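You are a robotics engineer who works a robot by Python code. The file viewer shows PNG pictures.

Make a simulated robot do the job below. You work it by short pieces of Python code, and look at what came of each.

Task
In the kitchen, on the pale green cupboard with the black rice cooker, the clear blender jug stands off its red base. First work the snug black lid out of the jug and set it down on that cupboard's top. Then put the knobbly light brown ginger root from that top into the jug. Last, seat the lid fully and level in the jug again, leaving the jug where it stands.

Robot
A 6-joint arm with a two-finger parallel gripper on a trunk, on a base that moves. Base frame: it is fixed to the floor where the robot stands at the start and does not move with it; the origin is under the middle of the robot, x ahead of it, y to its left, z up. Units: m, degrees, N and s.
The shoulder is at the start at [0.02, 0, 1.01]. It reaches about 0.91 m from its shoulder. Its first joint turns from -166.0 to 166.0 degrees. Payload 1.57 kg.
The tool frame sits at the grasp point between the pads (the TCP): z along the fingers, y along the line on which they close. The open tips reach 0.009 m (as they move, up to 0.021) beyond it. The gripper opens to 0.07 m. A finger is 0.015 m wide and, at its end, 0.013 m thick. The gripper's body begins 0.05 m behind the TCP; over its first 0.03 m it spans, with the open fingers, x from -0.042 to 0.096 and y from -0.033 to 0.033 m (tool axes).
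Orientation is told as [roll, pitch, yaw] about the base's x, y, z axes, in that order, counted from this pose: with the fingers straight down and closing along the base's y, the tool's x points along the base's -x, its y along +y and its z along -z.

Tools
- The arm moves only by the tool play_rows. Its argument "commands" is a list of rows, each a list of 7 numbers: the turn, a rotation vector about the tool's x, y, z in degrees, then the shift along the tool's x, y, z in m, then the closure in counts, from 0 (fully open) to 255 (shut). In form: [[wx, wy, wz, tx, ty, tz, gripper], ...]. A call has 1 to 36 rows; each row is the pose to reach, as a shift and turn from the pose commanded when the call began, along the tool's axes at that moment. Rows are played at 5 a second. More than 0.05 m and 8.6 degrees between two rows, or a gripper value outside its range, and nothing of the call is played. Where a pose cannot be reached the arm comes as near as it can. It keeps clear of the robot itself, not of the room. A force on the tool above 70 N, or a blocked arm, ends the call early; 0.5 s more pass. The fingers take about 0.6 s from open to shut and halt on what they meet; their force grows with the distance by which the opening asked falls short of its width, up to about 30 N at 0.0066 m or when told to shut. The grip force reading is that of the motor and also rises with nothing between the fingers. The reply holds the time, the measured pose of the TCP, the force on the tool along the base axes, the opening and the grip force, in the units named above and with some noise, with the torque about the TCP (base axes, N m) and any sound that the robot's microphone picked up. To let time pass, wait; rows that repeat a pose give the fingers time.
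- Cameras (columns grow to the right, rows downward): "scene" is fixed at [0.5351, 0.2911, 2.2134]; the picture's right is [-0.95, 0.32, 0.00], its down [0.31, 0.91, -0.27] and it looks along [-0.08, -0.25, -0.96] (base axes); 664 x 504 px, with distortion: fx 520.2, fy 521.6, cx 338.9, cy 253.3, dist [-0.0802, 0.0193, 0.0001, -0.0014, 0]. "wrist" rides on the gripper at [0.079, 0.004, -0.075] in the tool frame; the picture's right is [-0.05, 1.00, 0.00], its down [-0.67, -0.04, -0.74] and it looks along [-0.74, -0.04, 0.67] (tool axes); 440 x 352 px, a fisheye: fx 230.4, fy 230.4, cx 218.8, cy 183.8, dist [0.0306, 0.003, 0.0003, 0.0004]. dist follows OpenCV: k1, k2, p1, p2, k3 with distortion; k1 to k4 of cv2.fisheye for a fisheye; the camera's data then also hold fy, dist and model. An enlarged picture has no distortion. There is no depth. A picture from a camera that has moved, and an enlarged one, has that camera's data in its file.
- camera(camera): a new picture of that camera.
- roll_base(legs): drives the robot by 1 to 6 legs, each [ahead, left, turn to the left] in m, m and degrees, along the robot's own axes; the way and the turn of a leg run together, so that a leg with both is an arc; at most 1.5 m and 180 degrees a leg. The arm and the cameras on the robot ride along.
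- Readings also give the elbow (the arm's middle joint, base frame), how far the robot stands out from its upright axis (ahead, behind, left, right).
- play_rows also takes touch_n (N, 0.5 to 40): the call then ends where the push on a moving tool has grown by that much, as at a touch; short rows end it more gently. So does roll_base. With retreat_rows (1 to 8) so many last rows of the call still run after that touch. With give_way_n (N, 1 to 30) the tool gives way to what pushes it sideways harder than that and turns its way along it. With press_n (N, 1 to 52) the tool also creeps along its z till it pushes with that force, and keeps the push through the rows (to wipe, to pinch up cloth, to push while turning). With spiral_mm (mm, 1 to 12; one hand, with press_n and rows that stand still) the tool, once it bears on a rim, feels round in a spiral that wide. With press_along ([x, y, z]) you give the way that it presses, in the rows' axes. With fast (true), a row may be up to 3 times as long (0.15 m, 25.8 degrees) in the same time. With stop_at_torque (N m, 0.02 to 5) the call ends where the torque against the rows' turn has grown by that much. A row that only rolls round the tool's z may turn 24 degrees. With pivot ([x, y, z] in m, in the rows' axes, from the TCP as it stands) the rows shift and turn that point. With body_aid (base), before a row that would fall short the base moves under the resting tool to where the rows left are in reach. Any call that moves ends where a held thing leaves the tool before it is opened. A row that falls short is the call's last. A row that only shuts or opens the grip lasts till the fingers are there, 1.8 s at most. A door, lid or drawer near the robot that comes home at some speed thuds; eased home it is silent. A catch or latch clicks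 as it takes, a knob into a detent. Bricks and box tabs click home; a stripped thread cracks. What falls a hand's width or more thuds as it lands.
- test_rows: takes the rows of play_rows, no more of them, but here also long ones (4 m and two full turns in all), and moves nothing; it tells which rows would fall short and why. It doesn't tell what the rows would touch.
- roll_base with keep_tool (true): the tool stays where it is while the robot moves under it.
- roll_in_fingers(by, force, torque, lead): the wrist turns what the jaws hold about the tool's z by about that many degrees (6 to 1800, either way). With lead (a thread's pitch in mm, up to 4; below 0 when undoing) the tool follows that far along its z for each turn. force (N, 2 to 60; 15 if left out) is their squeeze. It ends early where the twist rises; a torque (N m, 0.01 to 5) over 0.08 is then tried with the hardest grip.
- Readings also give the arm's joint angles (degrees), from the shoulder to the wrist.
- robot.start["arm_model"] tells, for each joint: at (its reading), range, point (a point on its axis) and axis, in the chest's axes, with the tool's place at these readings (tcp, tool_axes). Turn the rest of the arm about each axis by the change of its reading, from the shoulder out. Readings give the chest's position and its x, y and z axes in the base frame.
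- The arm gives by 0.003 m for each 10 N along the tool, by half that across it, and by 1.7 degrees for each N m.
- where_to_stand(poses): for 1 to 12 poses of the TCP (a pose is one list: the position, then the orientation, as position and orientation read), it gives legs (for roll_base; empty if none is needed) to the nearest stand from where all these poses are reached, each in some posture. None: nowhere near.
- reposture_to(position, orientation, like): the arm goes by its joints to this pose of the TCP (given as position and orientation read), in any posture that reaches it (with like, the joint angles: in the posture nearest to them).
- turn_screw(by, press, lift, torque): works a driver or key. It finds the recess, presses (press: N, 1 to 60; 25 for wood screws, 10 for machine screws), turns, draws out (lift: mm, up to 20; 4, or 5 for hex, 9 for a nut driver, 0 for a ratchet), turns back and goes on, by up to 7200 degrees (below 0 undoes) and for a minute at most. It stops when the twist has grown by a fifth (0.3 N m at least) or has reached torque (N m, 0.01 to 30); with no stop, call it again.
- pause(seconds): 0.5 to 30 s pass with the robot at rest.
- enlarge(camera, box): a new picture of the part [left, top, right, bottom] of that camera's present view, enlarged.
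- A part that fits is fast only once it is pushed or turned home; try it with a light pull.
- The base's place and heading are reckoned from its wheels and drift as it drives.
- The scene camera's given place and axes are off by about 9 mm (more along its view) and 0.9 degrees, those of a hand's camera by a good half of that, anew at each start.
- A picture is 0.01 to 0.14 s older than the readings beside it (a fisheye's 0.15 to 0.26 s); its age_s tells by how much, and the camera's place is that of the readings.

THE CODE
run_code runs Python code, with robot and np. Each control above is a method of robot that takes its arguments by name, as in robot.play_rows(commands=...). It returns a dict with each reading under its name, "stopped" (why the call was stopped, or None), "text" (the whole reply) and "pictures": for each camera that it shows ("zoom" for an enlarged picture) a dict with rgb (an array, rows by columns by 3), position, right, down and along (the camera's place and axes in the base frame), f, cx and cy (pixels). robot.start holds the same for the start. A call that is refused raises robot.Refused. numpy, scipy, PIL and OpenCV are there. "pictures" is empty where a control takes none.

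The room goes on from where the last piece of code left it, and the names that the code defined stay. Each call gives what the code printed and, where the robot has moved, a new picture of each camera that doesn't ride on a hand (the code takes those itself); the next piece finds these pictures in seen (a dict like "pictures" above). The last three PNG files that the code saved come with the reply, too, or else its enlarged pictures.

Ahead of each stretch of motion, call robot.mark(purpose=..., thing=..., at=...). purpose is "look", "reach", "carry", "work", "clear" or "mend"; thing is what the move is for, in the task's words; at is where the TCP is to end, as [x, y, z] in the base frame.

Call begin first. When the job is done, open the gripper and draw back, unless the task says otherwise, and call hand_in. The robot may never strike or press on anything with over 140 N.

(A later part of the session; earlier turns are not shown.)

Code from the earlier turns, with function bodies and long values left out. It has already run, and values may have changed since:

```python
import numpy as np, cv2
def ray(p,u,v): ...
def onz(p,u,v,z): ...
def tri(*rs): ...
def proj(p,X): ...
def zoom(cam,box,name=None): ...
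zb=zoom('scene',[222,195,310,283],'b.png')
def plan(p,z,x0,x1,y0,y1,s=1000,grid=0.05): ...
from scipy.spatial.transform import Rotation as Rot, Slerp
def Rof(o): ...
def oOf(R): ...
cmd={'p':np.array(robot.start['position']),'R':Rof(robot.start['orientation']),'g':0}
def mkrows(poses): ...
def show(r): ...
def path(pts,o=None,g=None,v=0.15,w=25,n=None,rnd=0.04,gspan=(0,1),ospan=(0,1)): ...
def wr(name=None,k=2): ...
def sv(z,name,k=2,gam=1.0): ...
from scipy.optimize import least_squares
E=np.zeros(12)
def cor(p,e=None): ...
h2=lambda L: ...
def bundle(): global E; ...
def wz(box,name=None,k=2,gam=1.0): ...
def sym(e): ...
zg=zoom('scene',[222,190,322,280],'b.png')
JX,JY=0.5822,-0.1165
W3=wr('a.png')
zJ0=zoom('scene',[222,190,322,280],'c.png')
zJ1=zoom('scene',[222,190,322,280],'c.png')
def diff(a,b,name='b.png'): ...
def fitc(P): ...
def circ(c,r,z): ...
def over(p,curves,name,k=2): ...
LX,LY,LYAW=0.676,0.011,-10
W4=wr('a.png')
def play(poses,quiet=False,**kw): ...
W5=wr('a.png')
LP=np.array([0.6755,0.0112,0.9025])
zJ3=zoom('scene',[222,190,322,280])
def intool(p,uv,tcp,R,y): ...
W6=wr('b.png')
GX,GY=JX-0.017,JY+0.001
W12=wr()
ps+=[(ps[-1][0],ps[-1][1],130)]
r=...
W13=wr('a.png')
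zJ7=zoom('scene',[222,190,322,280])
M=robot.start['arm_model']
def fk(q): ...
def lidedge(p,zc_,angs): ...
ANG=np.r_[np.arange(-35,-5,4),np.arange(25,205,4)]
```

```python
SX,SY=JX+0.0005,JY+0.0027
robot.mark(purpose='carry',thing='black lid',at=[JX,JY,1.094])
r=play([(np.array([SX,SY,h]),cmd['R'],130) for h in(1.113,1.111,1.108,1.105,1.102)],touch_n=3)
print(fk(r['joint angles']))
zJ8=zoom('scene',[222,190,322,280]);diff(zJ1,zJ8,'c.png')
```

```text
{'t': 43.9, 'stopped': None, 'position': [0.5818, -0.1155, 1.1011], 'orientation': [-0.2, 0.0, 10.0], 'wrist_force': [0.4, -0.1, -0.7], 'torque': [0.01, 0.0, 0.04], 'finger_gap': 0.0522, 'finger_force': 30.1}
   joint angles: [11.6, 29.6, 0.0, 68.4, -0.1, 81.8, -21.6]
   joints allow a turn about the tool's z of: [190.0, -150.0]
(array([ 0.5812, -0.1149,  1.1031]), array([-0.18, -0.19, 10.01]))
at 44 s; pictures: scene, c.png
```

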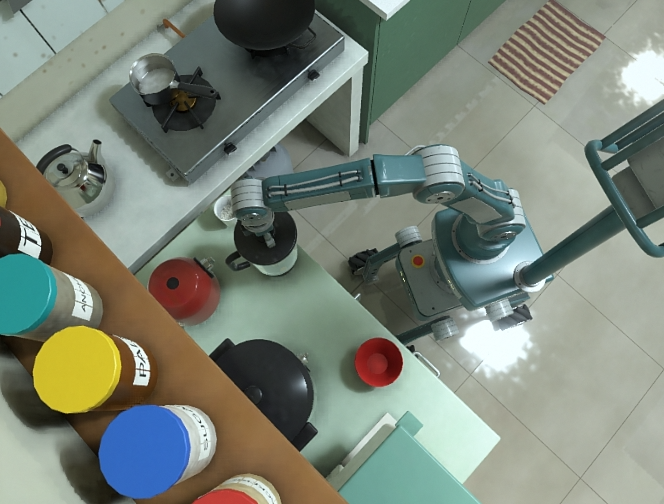

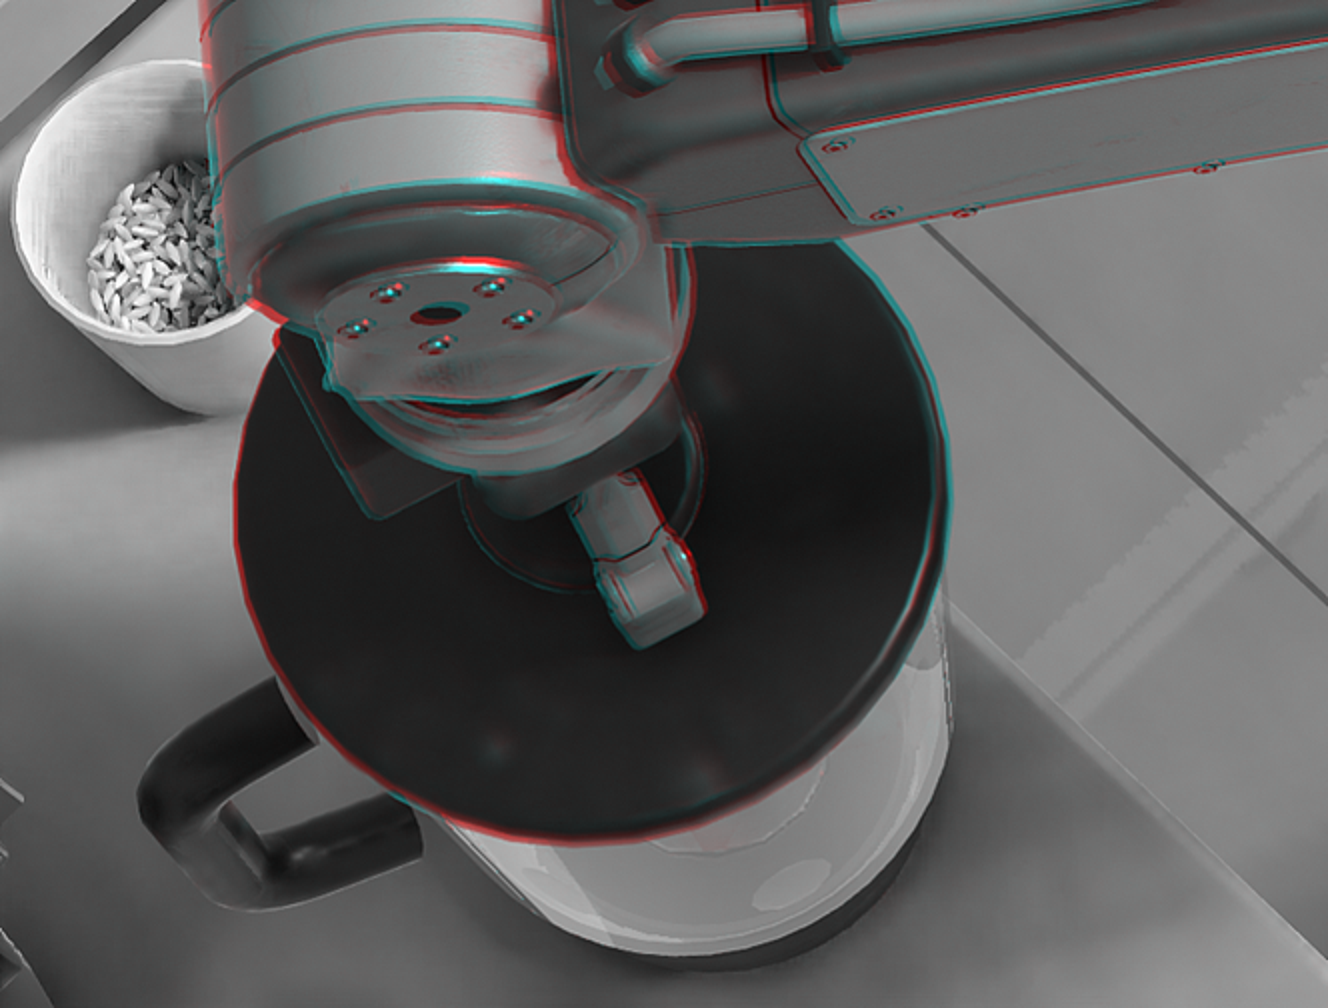

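```python
SX-=0.0007;SY-=0.0004
robot.mark(purpose='work',thing='black lid',at=[JX,JY,1.093])
ps=path([[SX,SY,1.098],[SX,SY,1.0885]],n=8,rnd=0.002);ps+=[ps[-1]]
r=play(ps)
print(fk(r['joint angles']))
zJ9=zoom('scene',[222,190,322,280]);diff(zJ0,zJ9,'c.png')
W14=wr();diff(W3,W14,'b.png')
print(lidedge(zJ0,1.071,ANG),lidedge(zJ9,1.071,ANG))
```

```text
{'t': 45.8, 'stopped': None, 'position': [0.5828, -0.1142, 1.0939], 'orientation': [0.1, -0.4, 10.0], 'wrist_force': [2.1, 1.8, 17.2], 'torque': [0.18, 0.09, 0.0], 'finger_gap': 0.0522, 'finger_force': 30.2}
   joint angles: [11.7, 29.7, 0.0, 69.3, 0.3, 80.7, -21.7]
   joints allow a turn about the tool's z of: [190.0, -150.0]
(array([ 0.5818, -0.1147,  1.0965]), array([ 0.15, -0.43,  9.95]))
(array([ 0.5818, -0.1156]), np.float64(0.0737)) (array([ 0.5834, -0.1141]), np.float64(0.0736))
at 46 s; pictures: scene, c.png, b.png
```

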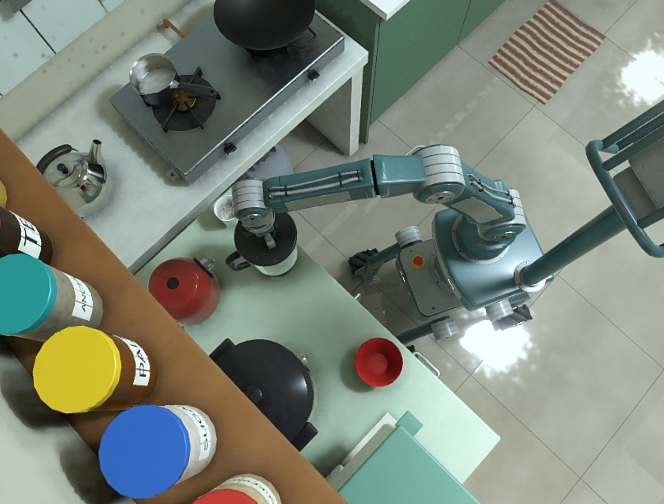

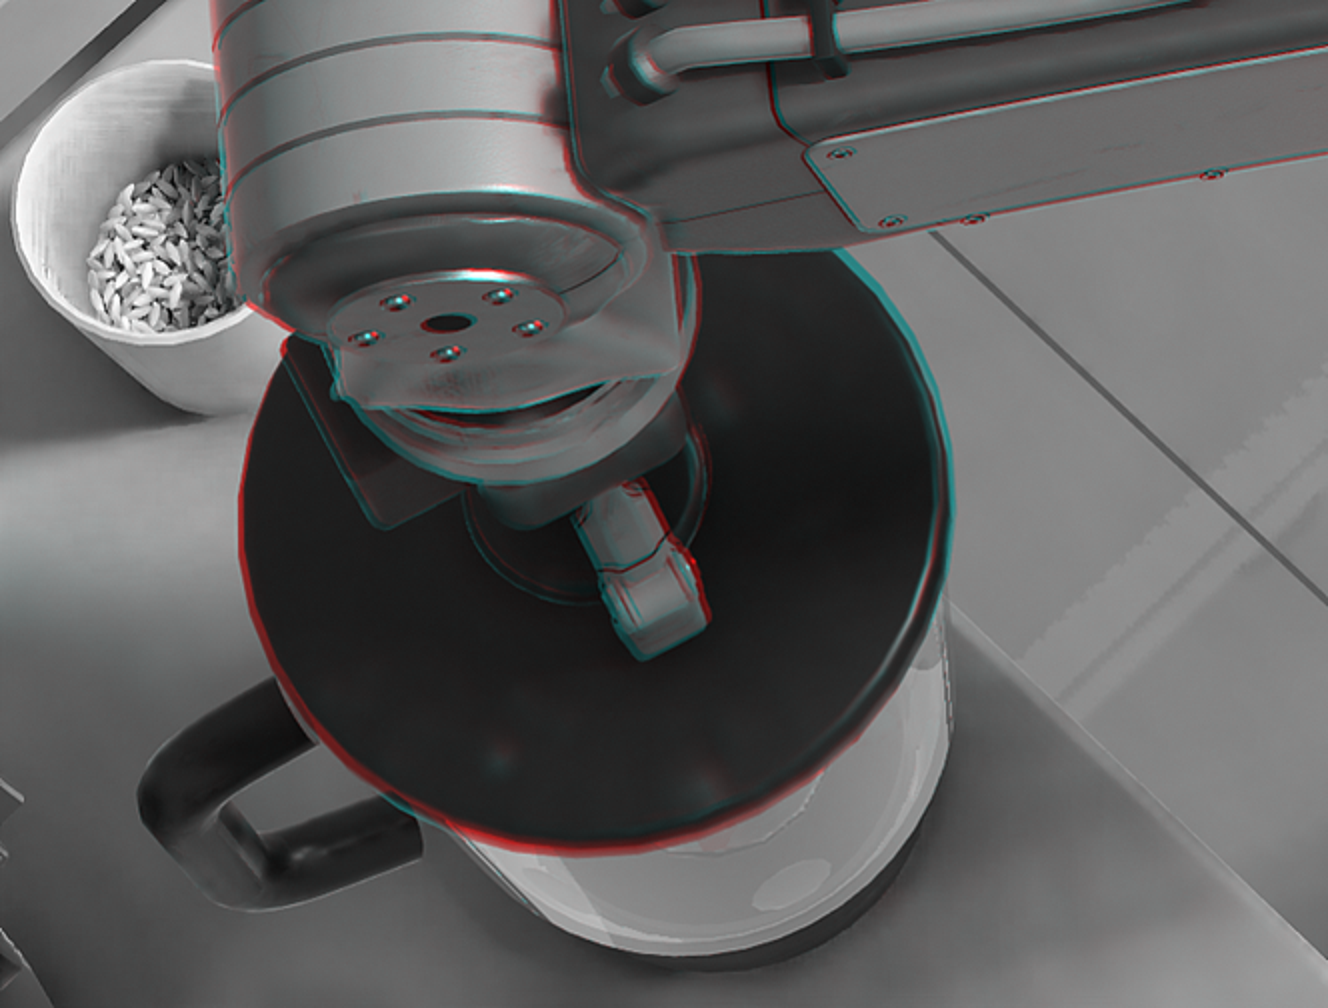

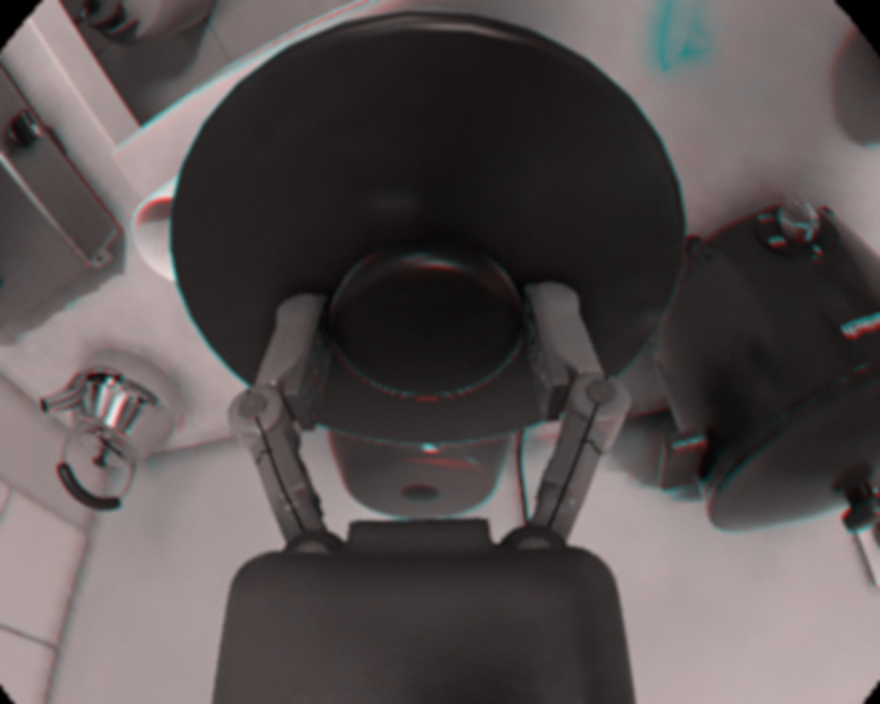

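```python
robot.mark(purpose='work',thing='black lid',at=[JX,JY,1.095])
ps=path([[SX,SY,1.0960]],n=5);ps+=[ps[-1]]*2
r=play(ps)
print(fk(r['joint angles']))
zJ10=zoom('scene',[222,190,322,280]);diff(zJ9,zJ10,'c.png')
print(lidedge(zJ10,1.071,ANG))
```

```text
{'t': 47.3, 'stopped': None, 'position': [0.5812, -0.1157, 1.0952], 'orientation': [0.1, -0.3, 10.0], 'wrist_force': [0.3, 1.2, 1.8], 'torque': [0.1, -0.11, 0.03], 'finger_gap': 0.0522, 'finger_force': 30.2}
   mean force: [-0.31, 1.16, 1.3]
   joint angles: [11.7, 29.6, 0.0, 69.3, 0.2, 80.8, -21.8]
   joints allow a turn about the tool's z of: [190.0, -150.0]
(array([ 0.5813, -0.1149,  1.0975]), array([ 0.05, -0.39, 10.07]))
(array([ 0.5831, -0.115 ]), np.float64(0.0738))
at 47 s; pictures: scene, c.png
```

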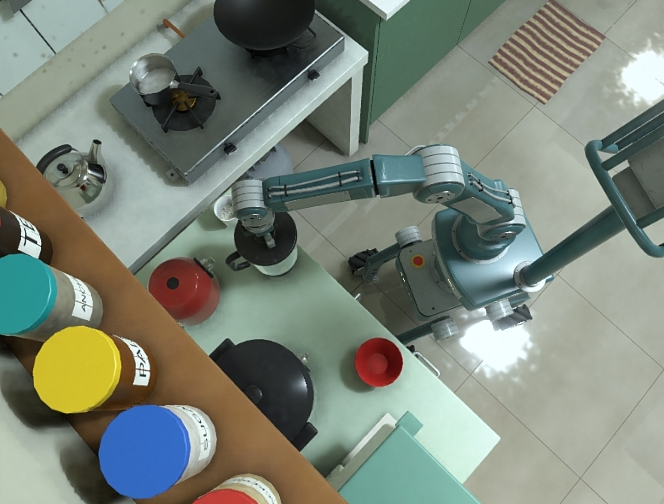

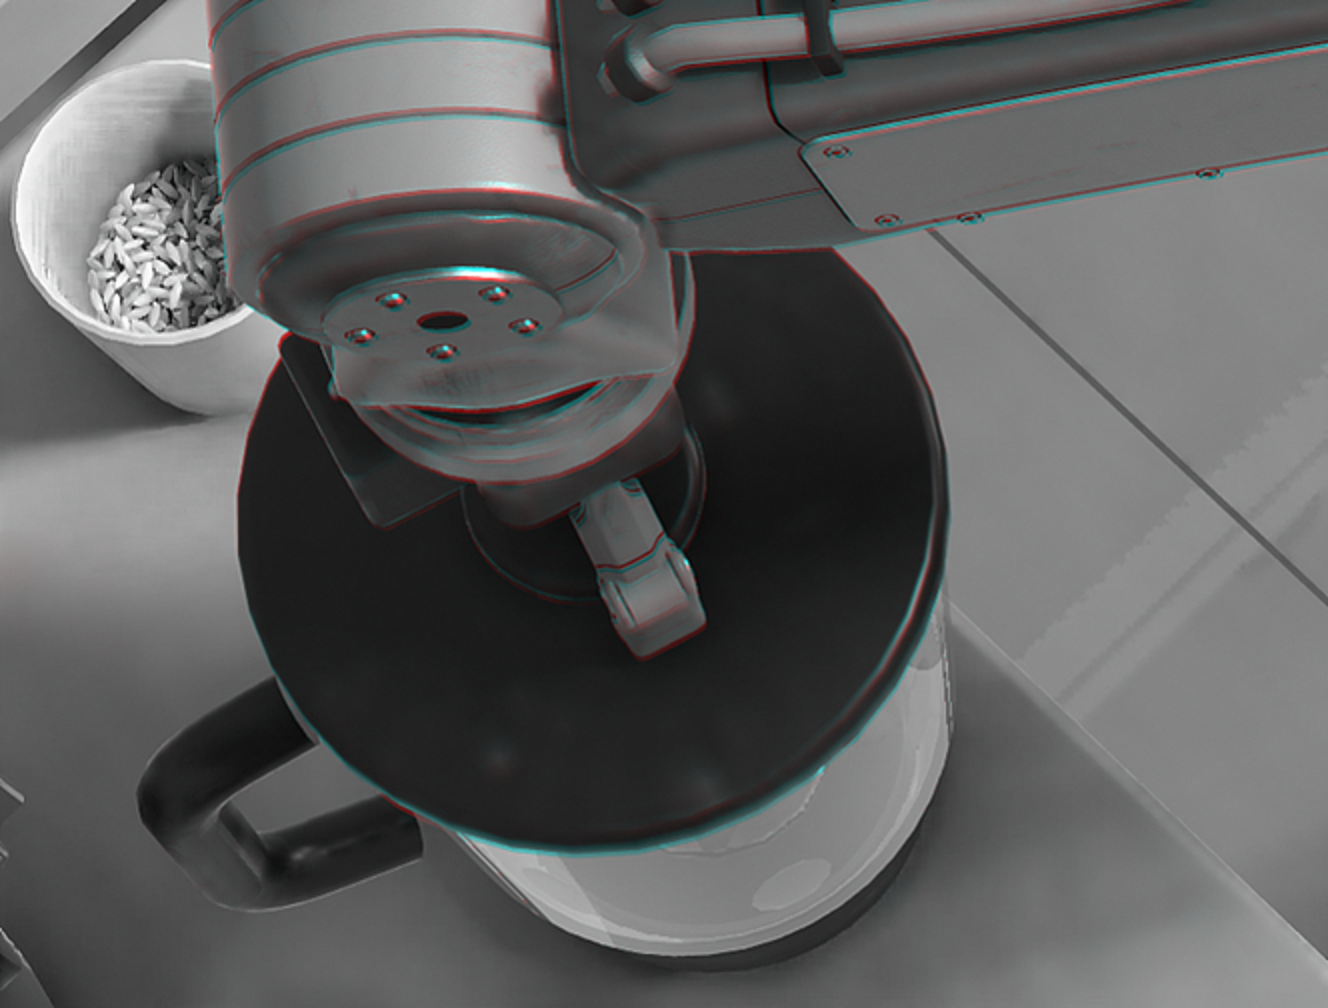

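```python
ps=path([[SX,SY,1.0976]],n=2);ps+=[ps[-1]]*2
r=play(ps)
print(fk(r['joint angles']))
zJ11=zoom('scene',[222,190,322,280]);diff(zJ10,zJ11,'c.png')
print(lidedge(zJ11,1.071,ANG))
```

```text
{'t': 48.2, 'stopped': None, 'position': [0.5812, -0.1158, 1.0951], 'orientation': [0.1, -0.2, 10.0], 'wrist_force': [0.3, -0.1, 1.6], 'torque': [0.17, -0.07, -0.02], 'finger_gap': 0.0522, 'finger_force': 30.0}
   mean force: [0.22, 1.11, 1.97]
   joint angles: [11.7, 29.6, 0.0, 69.3, 0.2, 80.9, -21.8]
   joints allow a turn about the tool's z of: [190.0, -150.0]
(array([ 0.581 , -0.1148,  1.0975]), array([ 0.09, -0.3 , 10.07]))
(array([ 0.5831, -0.1151]), np.float64(0.0738))
at 48 s; pictures: scene, c.png
```

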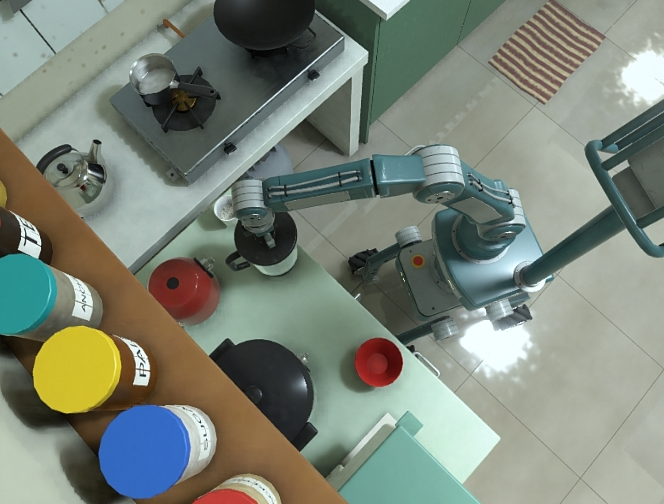

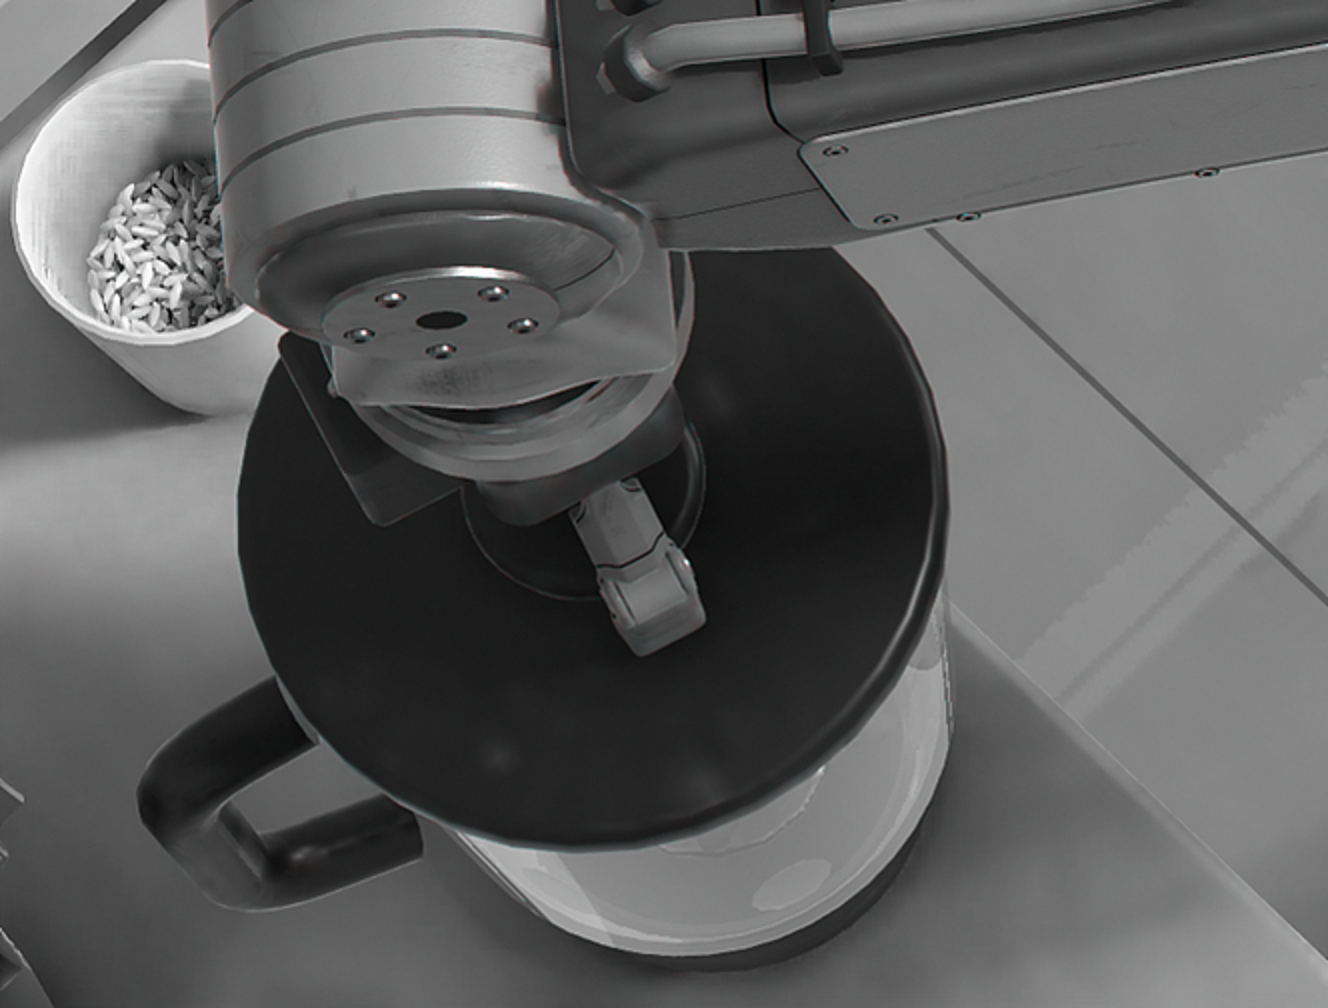

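```python
ps=path([[SX,SY,1.0992]],n=2);ps+=[ps[-1]]*2
r=play(ps)
print(fk(r['joint angles']))
zJ12=zoom('scene',[222,190,322,280]);diff(zJ10,zJ12,'c.png')
print(lidedge(zJ12,1.071,ANG))
```

```text
{'t': 49.1, 'stopped': None, 'position': [0.5829, -0.1151, 1.0977], 'orientation': [0.0, 0.0, 10.0], 'wrist_force': [-0.4, 0.6, -1.1], 'torque': [0.01, -0.03, 0.02], 'finger_gap': 0.0522, 'finger_force': 29.4}
   mean force: [0.34, -0.18, -0.88]
   joint angles: [11.6, 29.7, 0.0, 69.0, -0.1, 81.2, -21.6]
   joints allow a turn about the tool's z of: [190.0, -150.0]
(array([ 0.5812, -0.1149,  1.0983]), array([-0.15, -0.1 , 10.01]))
(array([ 0.5832, -0.1155]), np.float64(0.0738))
at 49 s; pictures: scene, c.png
```

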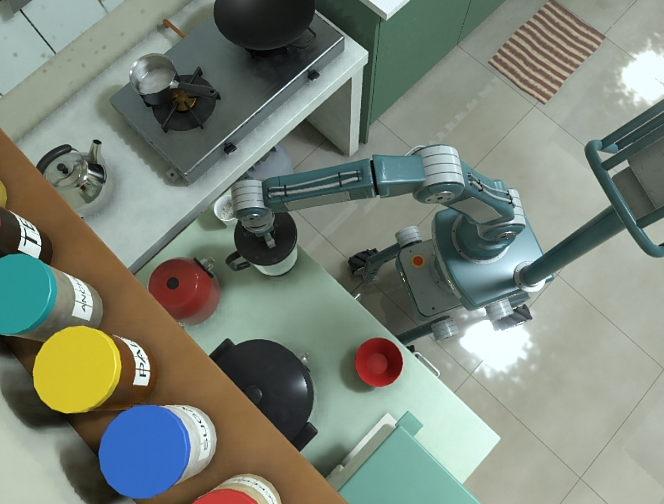

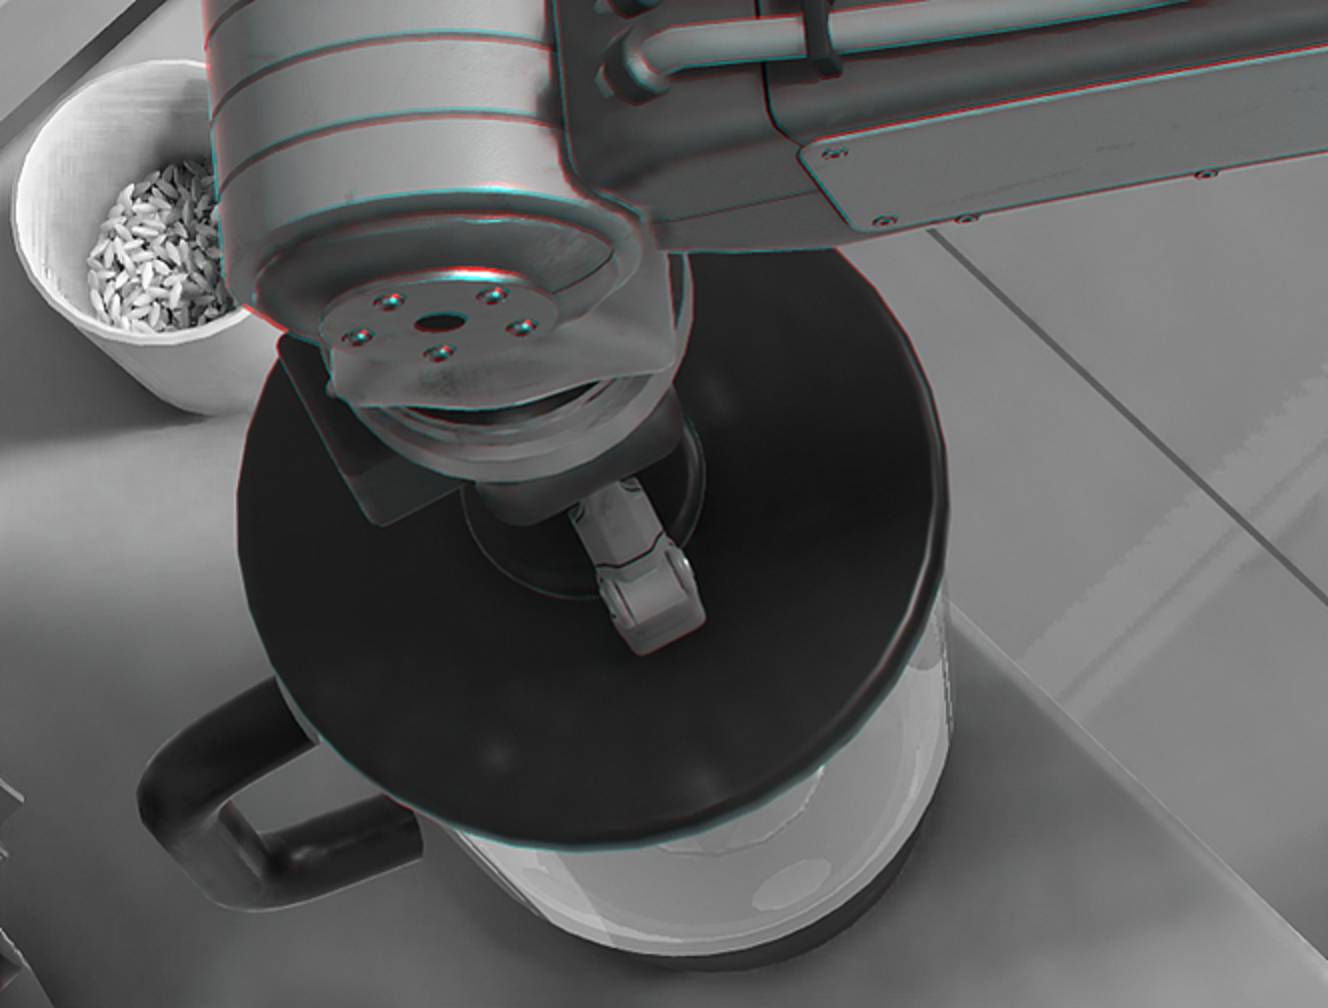

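```python
def toolcam(p):
    q=dict(p);R=W3['Rt'];c=cor(W3)
    Rm=Rof([-0.2,-0.2,9.9])
    q.update(position=np.array([0.079,0.004,-0.075])+E[6:9],right=Rm.T@c['right'],down=Rm.T@c['down'],along=Rm.T@c['along']);return q
def lidpose(p,angs=np.r_[np.arange(-85,70,3),np.arange(160,201,2),np.arange(-125,-85,3),np.arange(112,125,3)]):
    q=toolcam(p);g=cv2.GaussianBlur(p['rgb'][...,0].astype(np.float32),(0,0),0.5)
    rr=np.linspace(0.066,0.084,181);D=[]
    for a in np.radians(angs):
        X=np.c_[rr*np.cos(a),rr*np.sin(a),np.full(len(rr),0.023)]
        uv=proj(q,X).astype(np.float32);v=cv2.remap(g,uv[None,:,0],uv[None,:,1],cv2.INTER_CUBIC)[0]
        gr=np.convolve(np.gradient(v),np.hanning(15),'same');D.append(ray(q,*uv[np.argmax(gr)])[1])
    D=np.array(D);o=q['position']
    def f(x):
        n=np.array([x[3],x[4],1.]);t=((x[:3]-o)@n)/(D@n);return (np.linalg.norm(o+D*t[:,None]-x[:3],axis=1)-0.0732)/0.0003
    s=least_squares(f,[0,0,0.023,0,0],loss='soft_l1',x_scale=0.01);return (s.x[:3]*1000).round(1),np.degrees(s.x[3:]).round(2),round(s.cost,1)
W15=wr('a.png')
for n,q in dict(W3=W3,W4=W4,W5=W5,W6=W6,W13=W13,W14=W14,W15=W15).items(): print(n,lidpose(q))
print('rim',fitc([onz(cor(zJ3),u,v,1.064) for u,v in h2([(268,530),(295,395),(380,280),(530,203),(690,203),(830,280),(915,400),(940,530),(310,665),(400,780),(560,832),(700,818)])]))
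for n,q in dict(zg=zg,zJ0=zJ0,zJ9=zJ9,zJ10=zJ10,zJ12=zJ12).items(): print(n,lidedge(q,1.071,ANG))
diff(zg,zJ0,'b.png');diff(zg,zJ12,'c.png')
```

```text
W3 (array([-1.1,  0. , 23. ]), array([-0.08,  0.08]), np.float64(150.7))
W4 (array([-1.4, -0.1, 23. ]), array([-0.15,  0.26]), np.float64(170.0))
W5 (array([-1.5,  0.5, 22.9]), array([ 0.06, -0.21]), np.float64(272.5))
W6 (array([-1.7,  0.4, 22.5]), array([ 0.02, -0.28]), np.float64(301.9))
W13 (array([-1.2, -0. , 24.3]), array([-0.14, -0.02]), np.float64(118.3))
W14 (array([-1.2,  0. , 24.2]), array([ 0.02, -0.07]), np.float64(149.9))
W15 (array([-1.2,  0. , 24.3]), array([-0.16, -0.12]), np.float64(138.8))
rim (array([ 0.582 , -0.1162]), np.float64(0.0697))
zg (array([ 0.5821, -0.1157]), np.float64(0.0736))
zJ0 (array([ 0.5818, -0.1156]), np.float64(0.0737))
zJ9 (array([ 0.5834, -0.1141]), np.float64(0.0736))
zJ10 (array([ 0.5831, -0.115 ]), np.float64(0.0738))
zJ12 (array([ 0.5832, -0.1155]), np.float64(0.0738))
at 49 s; pictures: a.png, b.png, c.png
```

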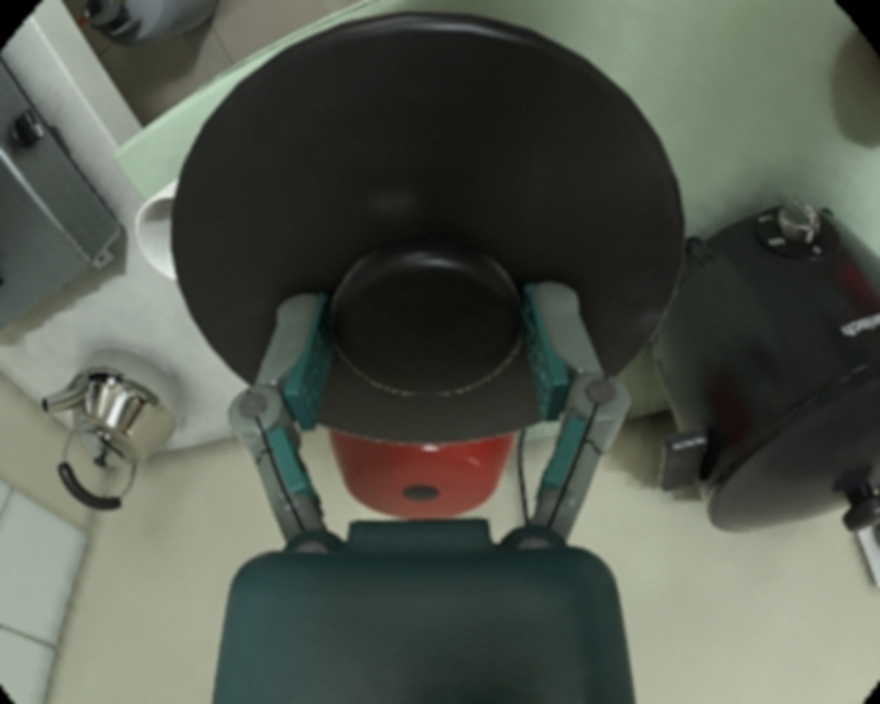

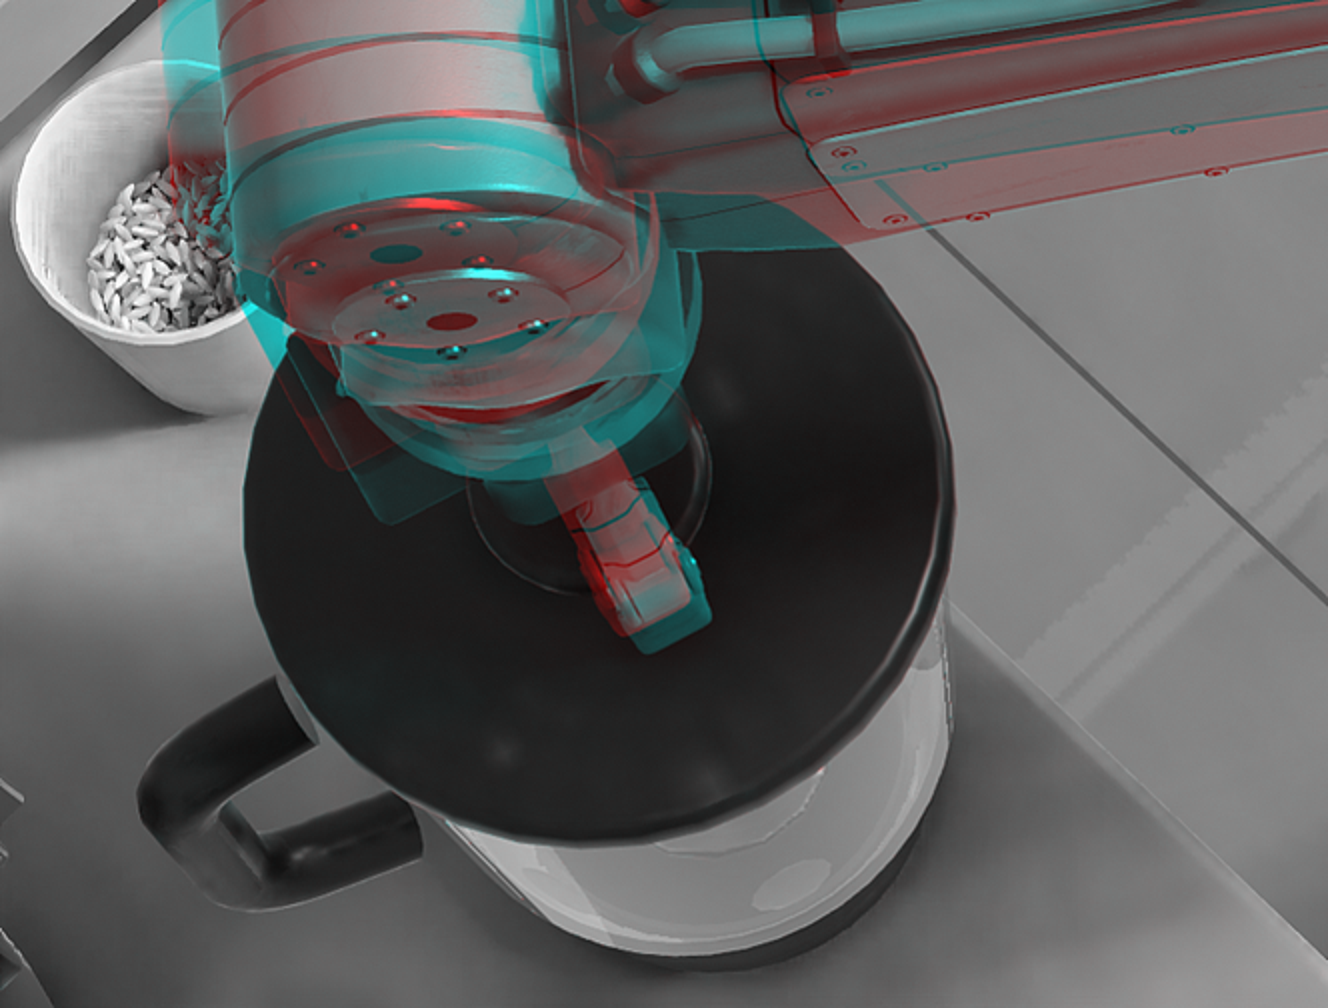

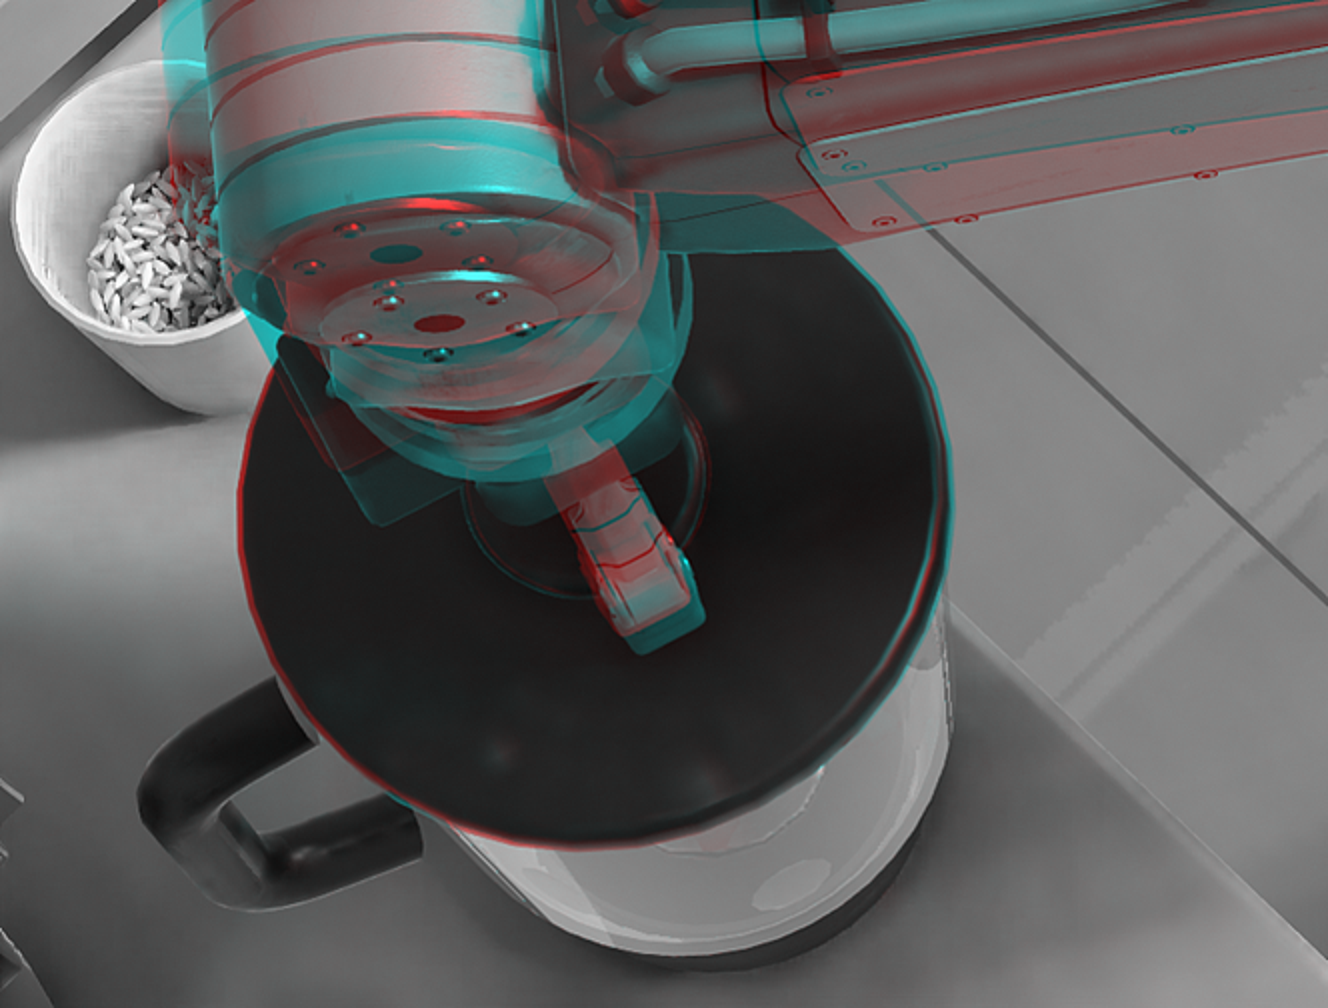

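```python
robot.mark(purpose='work',thing='black lid',at=[JX,JY,1.112])
SX-=0.0010;SY-=0.0006
r=play([(np.array([SX,SY,h]),cmd['R'],130) for h in(1.1002,1.1012,1.1022,1.1034,1.105,1.108,1.112,1.116)],touch_n=1.5)
print(fk(r['joint angles']))
zJ13=zoom('scene',[222,190,322,280]);sv(zJ13,'c.png',2,0.7)
```

```text
{'t': 51.2, 'stopped': None, 'position': [0.5801, -0.1157, 1.115], 'orientation': [0.0, 0.0, 10.0], 'wrist_force': [-0.3, -0.9, -0.8], 'torque': [-0.02, 0.01, 0.01], 'finger_gap': 0.0522, 'finger_force': 29.7}
   joint angles: [11.8, 29.2, 0.0, 66.8, -0.1, 83.8, -21.8]
   joints allow a turn about the tool's z of: [190.0, -150.0]
(array([ 0.579 , -0.1164,  1.1171]), array([-0.18, -0.19, 10.01]))
at 51 s; pictures: scene, c.png
```

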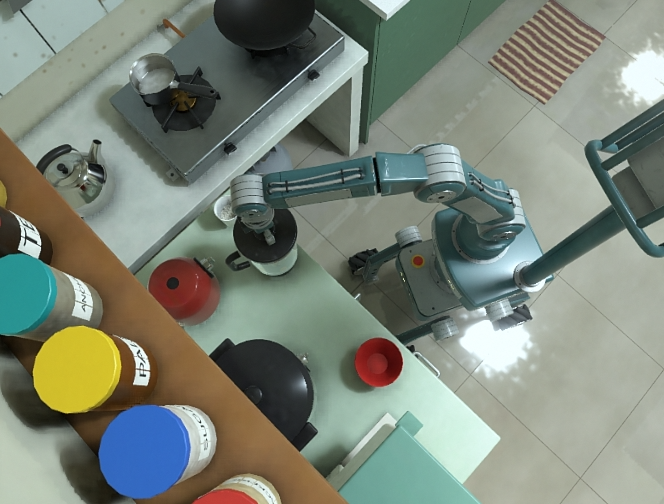

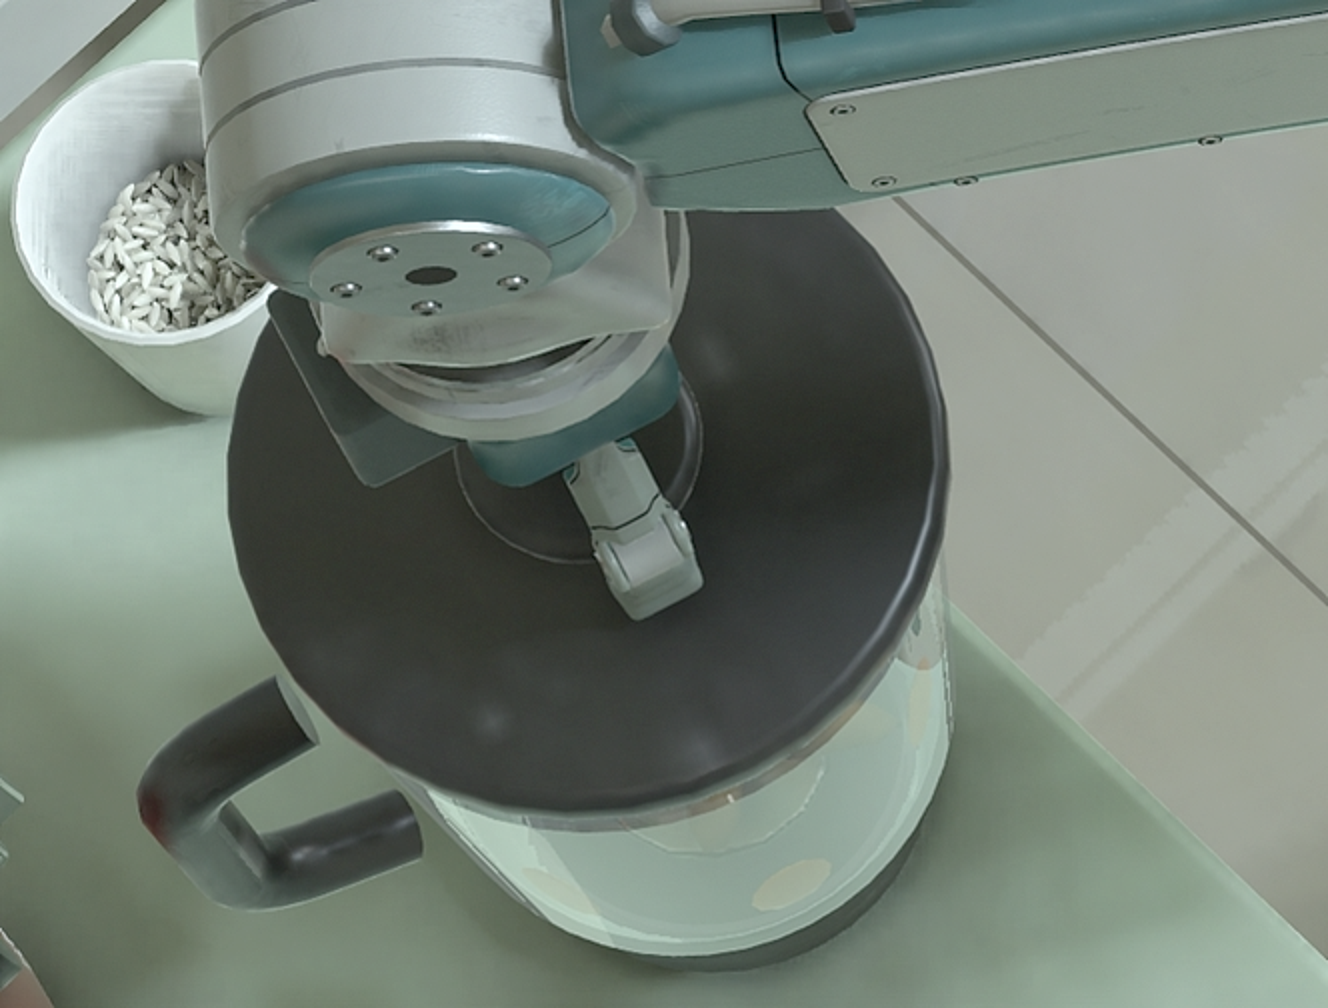

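```python
robot.mark(purpose='work',thing='black lid',at=[JX,JY,1.094])
SY+=0.0004
r=play(path([[SX,SY,1.0985]],o=[0.25,-0.15,10],n=5))
print(fk(r['joint angles']))
zJ14=zoom('scene',[222,190,322,280]);diff(zg,zJ14,'c.png')
hz=fk(r['joint angles'])[0][2]-1.097
print(hz,lidedge(zJ14,1.071+hz,ANG),lidedge(zg,1.071,ANG))
```

```text
{'t': 52.5, 'stopped': None, 'position': [0.582, -0.1166, 1.0991], 'orientation': [0.2, -0.2, 9.9], 'wrist_force': [-0.4, -0.6, -1.1], 'torque': [0.0, 0.04, 0.03], 'finger_gap': 0.0522, 'finger_force': 30.3}
   joint angles: [11.8, 29.5, 0.0, 69.0, 0.4, 81.3, -21.8]
   joints allow a turn about the tool's z of: [190.0, -150.0]
(array([ 0.5805, -0.1151,  1.1003]), array([ 0.27, -0.37,  9.94]))
0.0033000000000000806 (array([ 0.5827, -0.1145]), np.float64(0.0735)) (array([ 0.5821, -0.1157]), np.float64(0.0736))
at 53 s; pictures: scene, c.png
```

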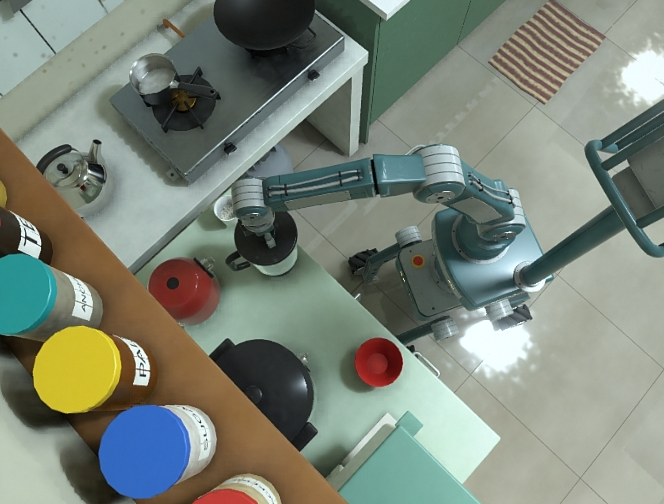

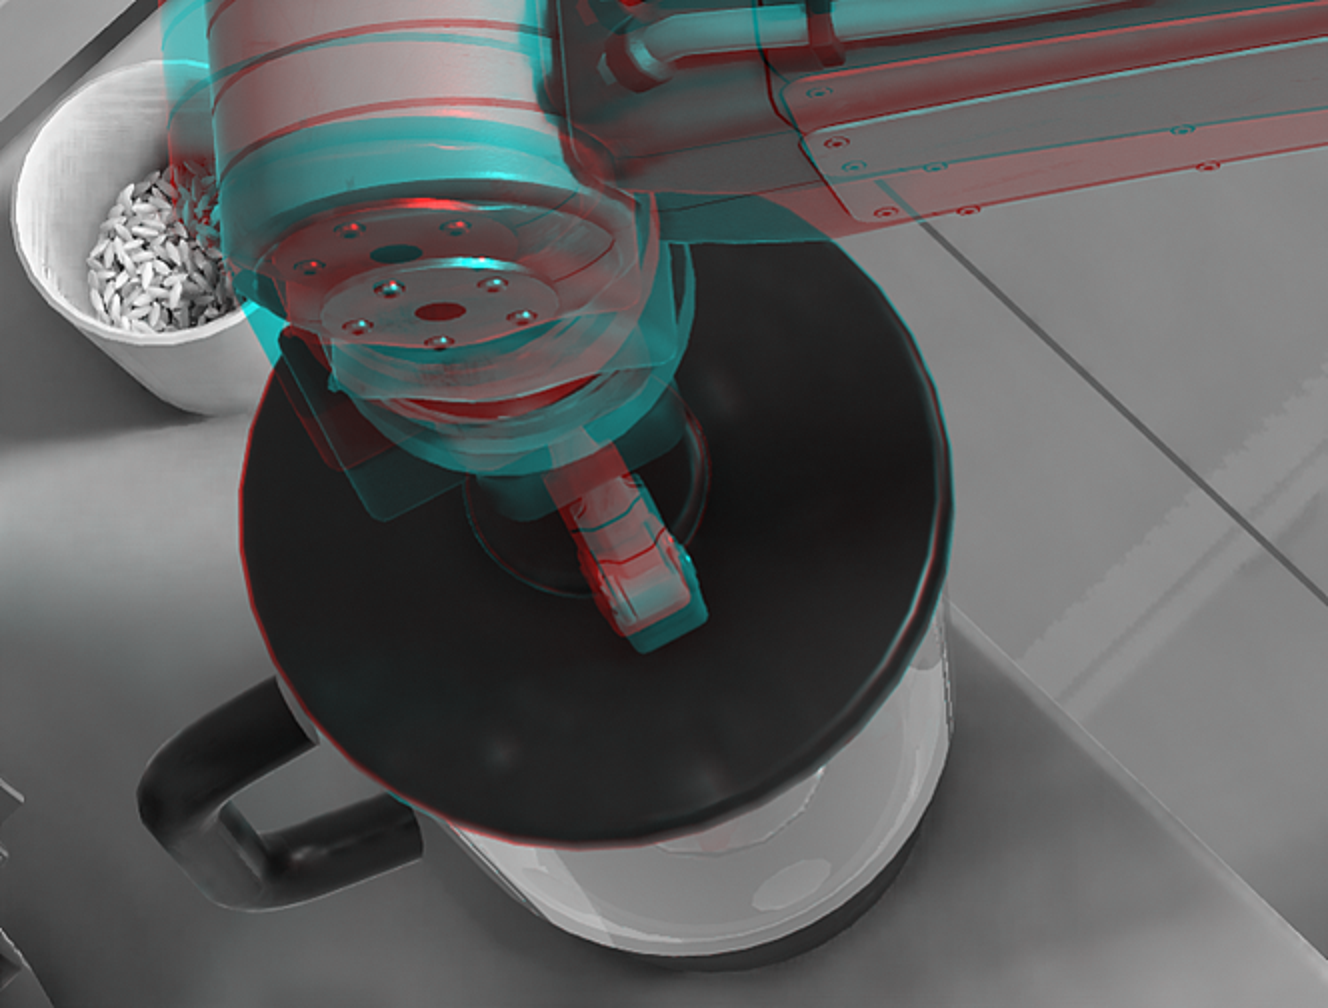

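```python
SX-=0.0004;SY-=0.0008
robot.mark(purpose='work',thing='black lid',at=[JX,JY,1.093])
ps=[(np.array([SX,SY,h]),cmd['R'],130) for h in(1.0975,1.0955,1.093,1.090,1.087,1.0845,1.083,1.083,1.083)]
r=play(ps)
print(fk(r['joint angles']))
zJ15=zoom('scene',[222,190,322,280]);diff(zg,zJ15,'c.png')
W16=wr('a.png');print(lidpose(W16),lidedge(zJ15,1.071,ANG))
```

```text
{'t': 54.4, 'stopped': None, 'position': [0.5807, -0.1172, 1.095], 'orientation': [0.0, -1.0, 10.0], 'wrist_force': [1.1, 0.4, 26.0], 'torque': [0.02, 0.04, -0.03], 'finger_gap': 0.0522, 'finger_force': 30.3}
   mean force: [1.06, -0.06, 25.39]
   joint angles: [11.9, 29.2, 0.0, 70.0, 0.4, 79.9, -22.0]
   joints allow a turn about the tool's z of: [190.0, -150.0]
(array([ 0.5809, -0.1162,  1.0971]), array([ 1.000e-02, -1.020e+00,  1.003e+01]))
(array([-1.1, -0.1, 24.2]), array([0.41, 0.11]), np.float64(145.5)) (array([ 0.5816, -0.1158]), np.float64(0.0736))
at 54 s; pictures: scene, c.png, a.png
```

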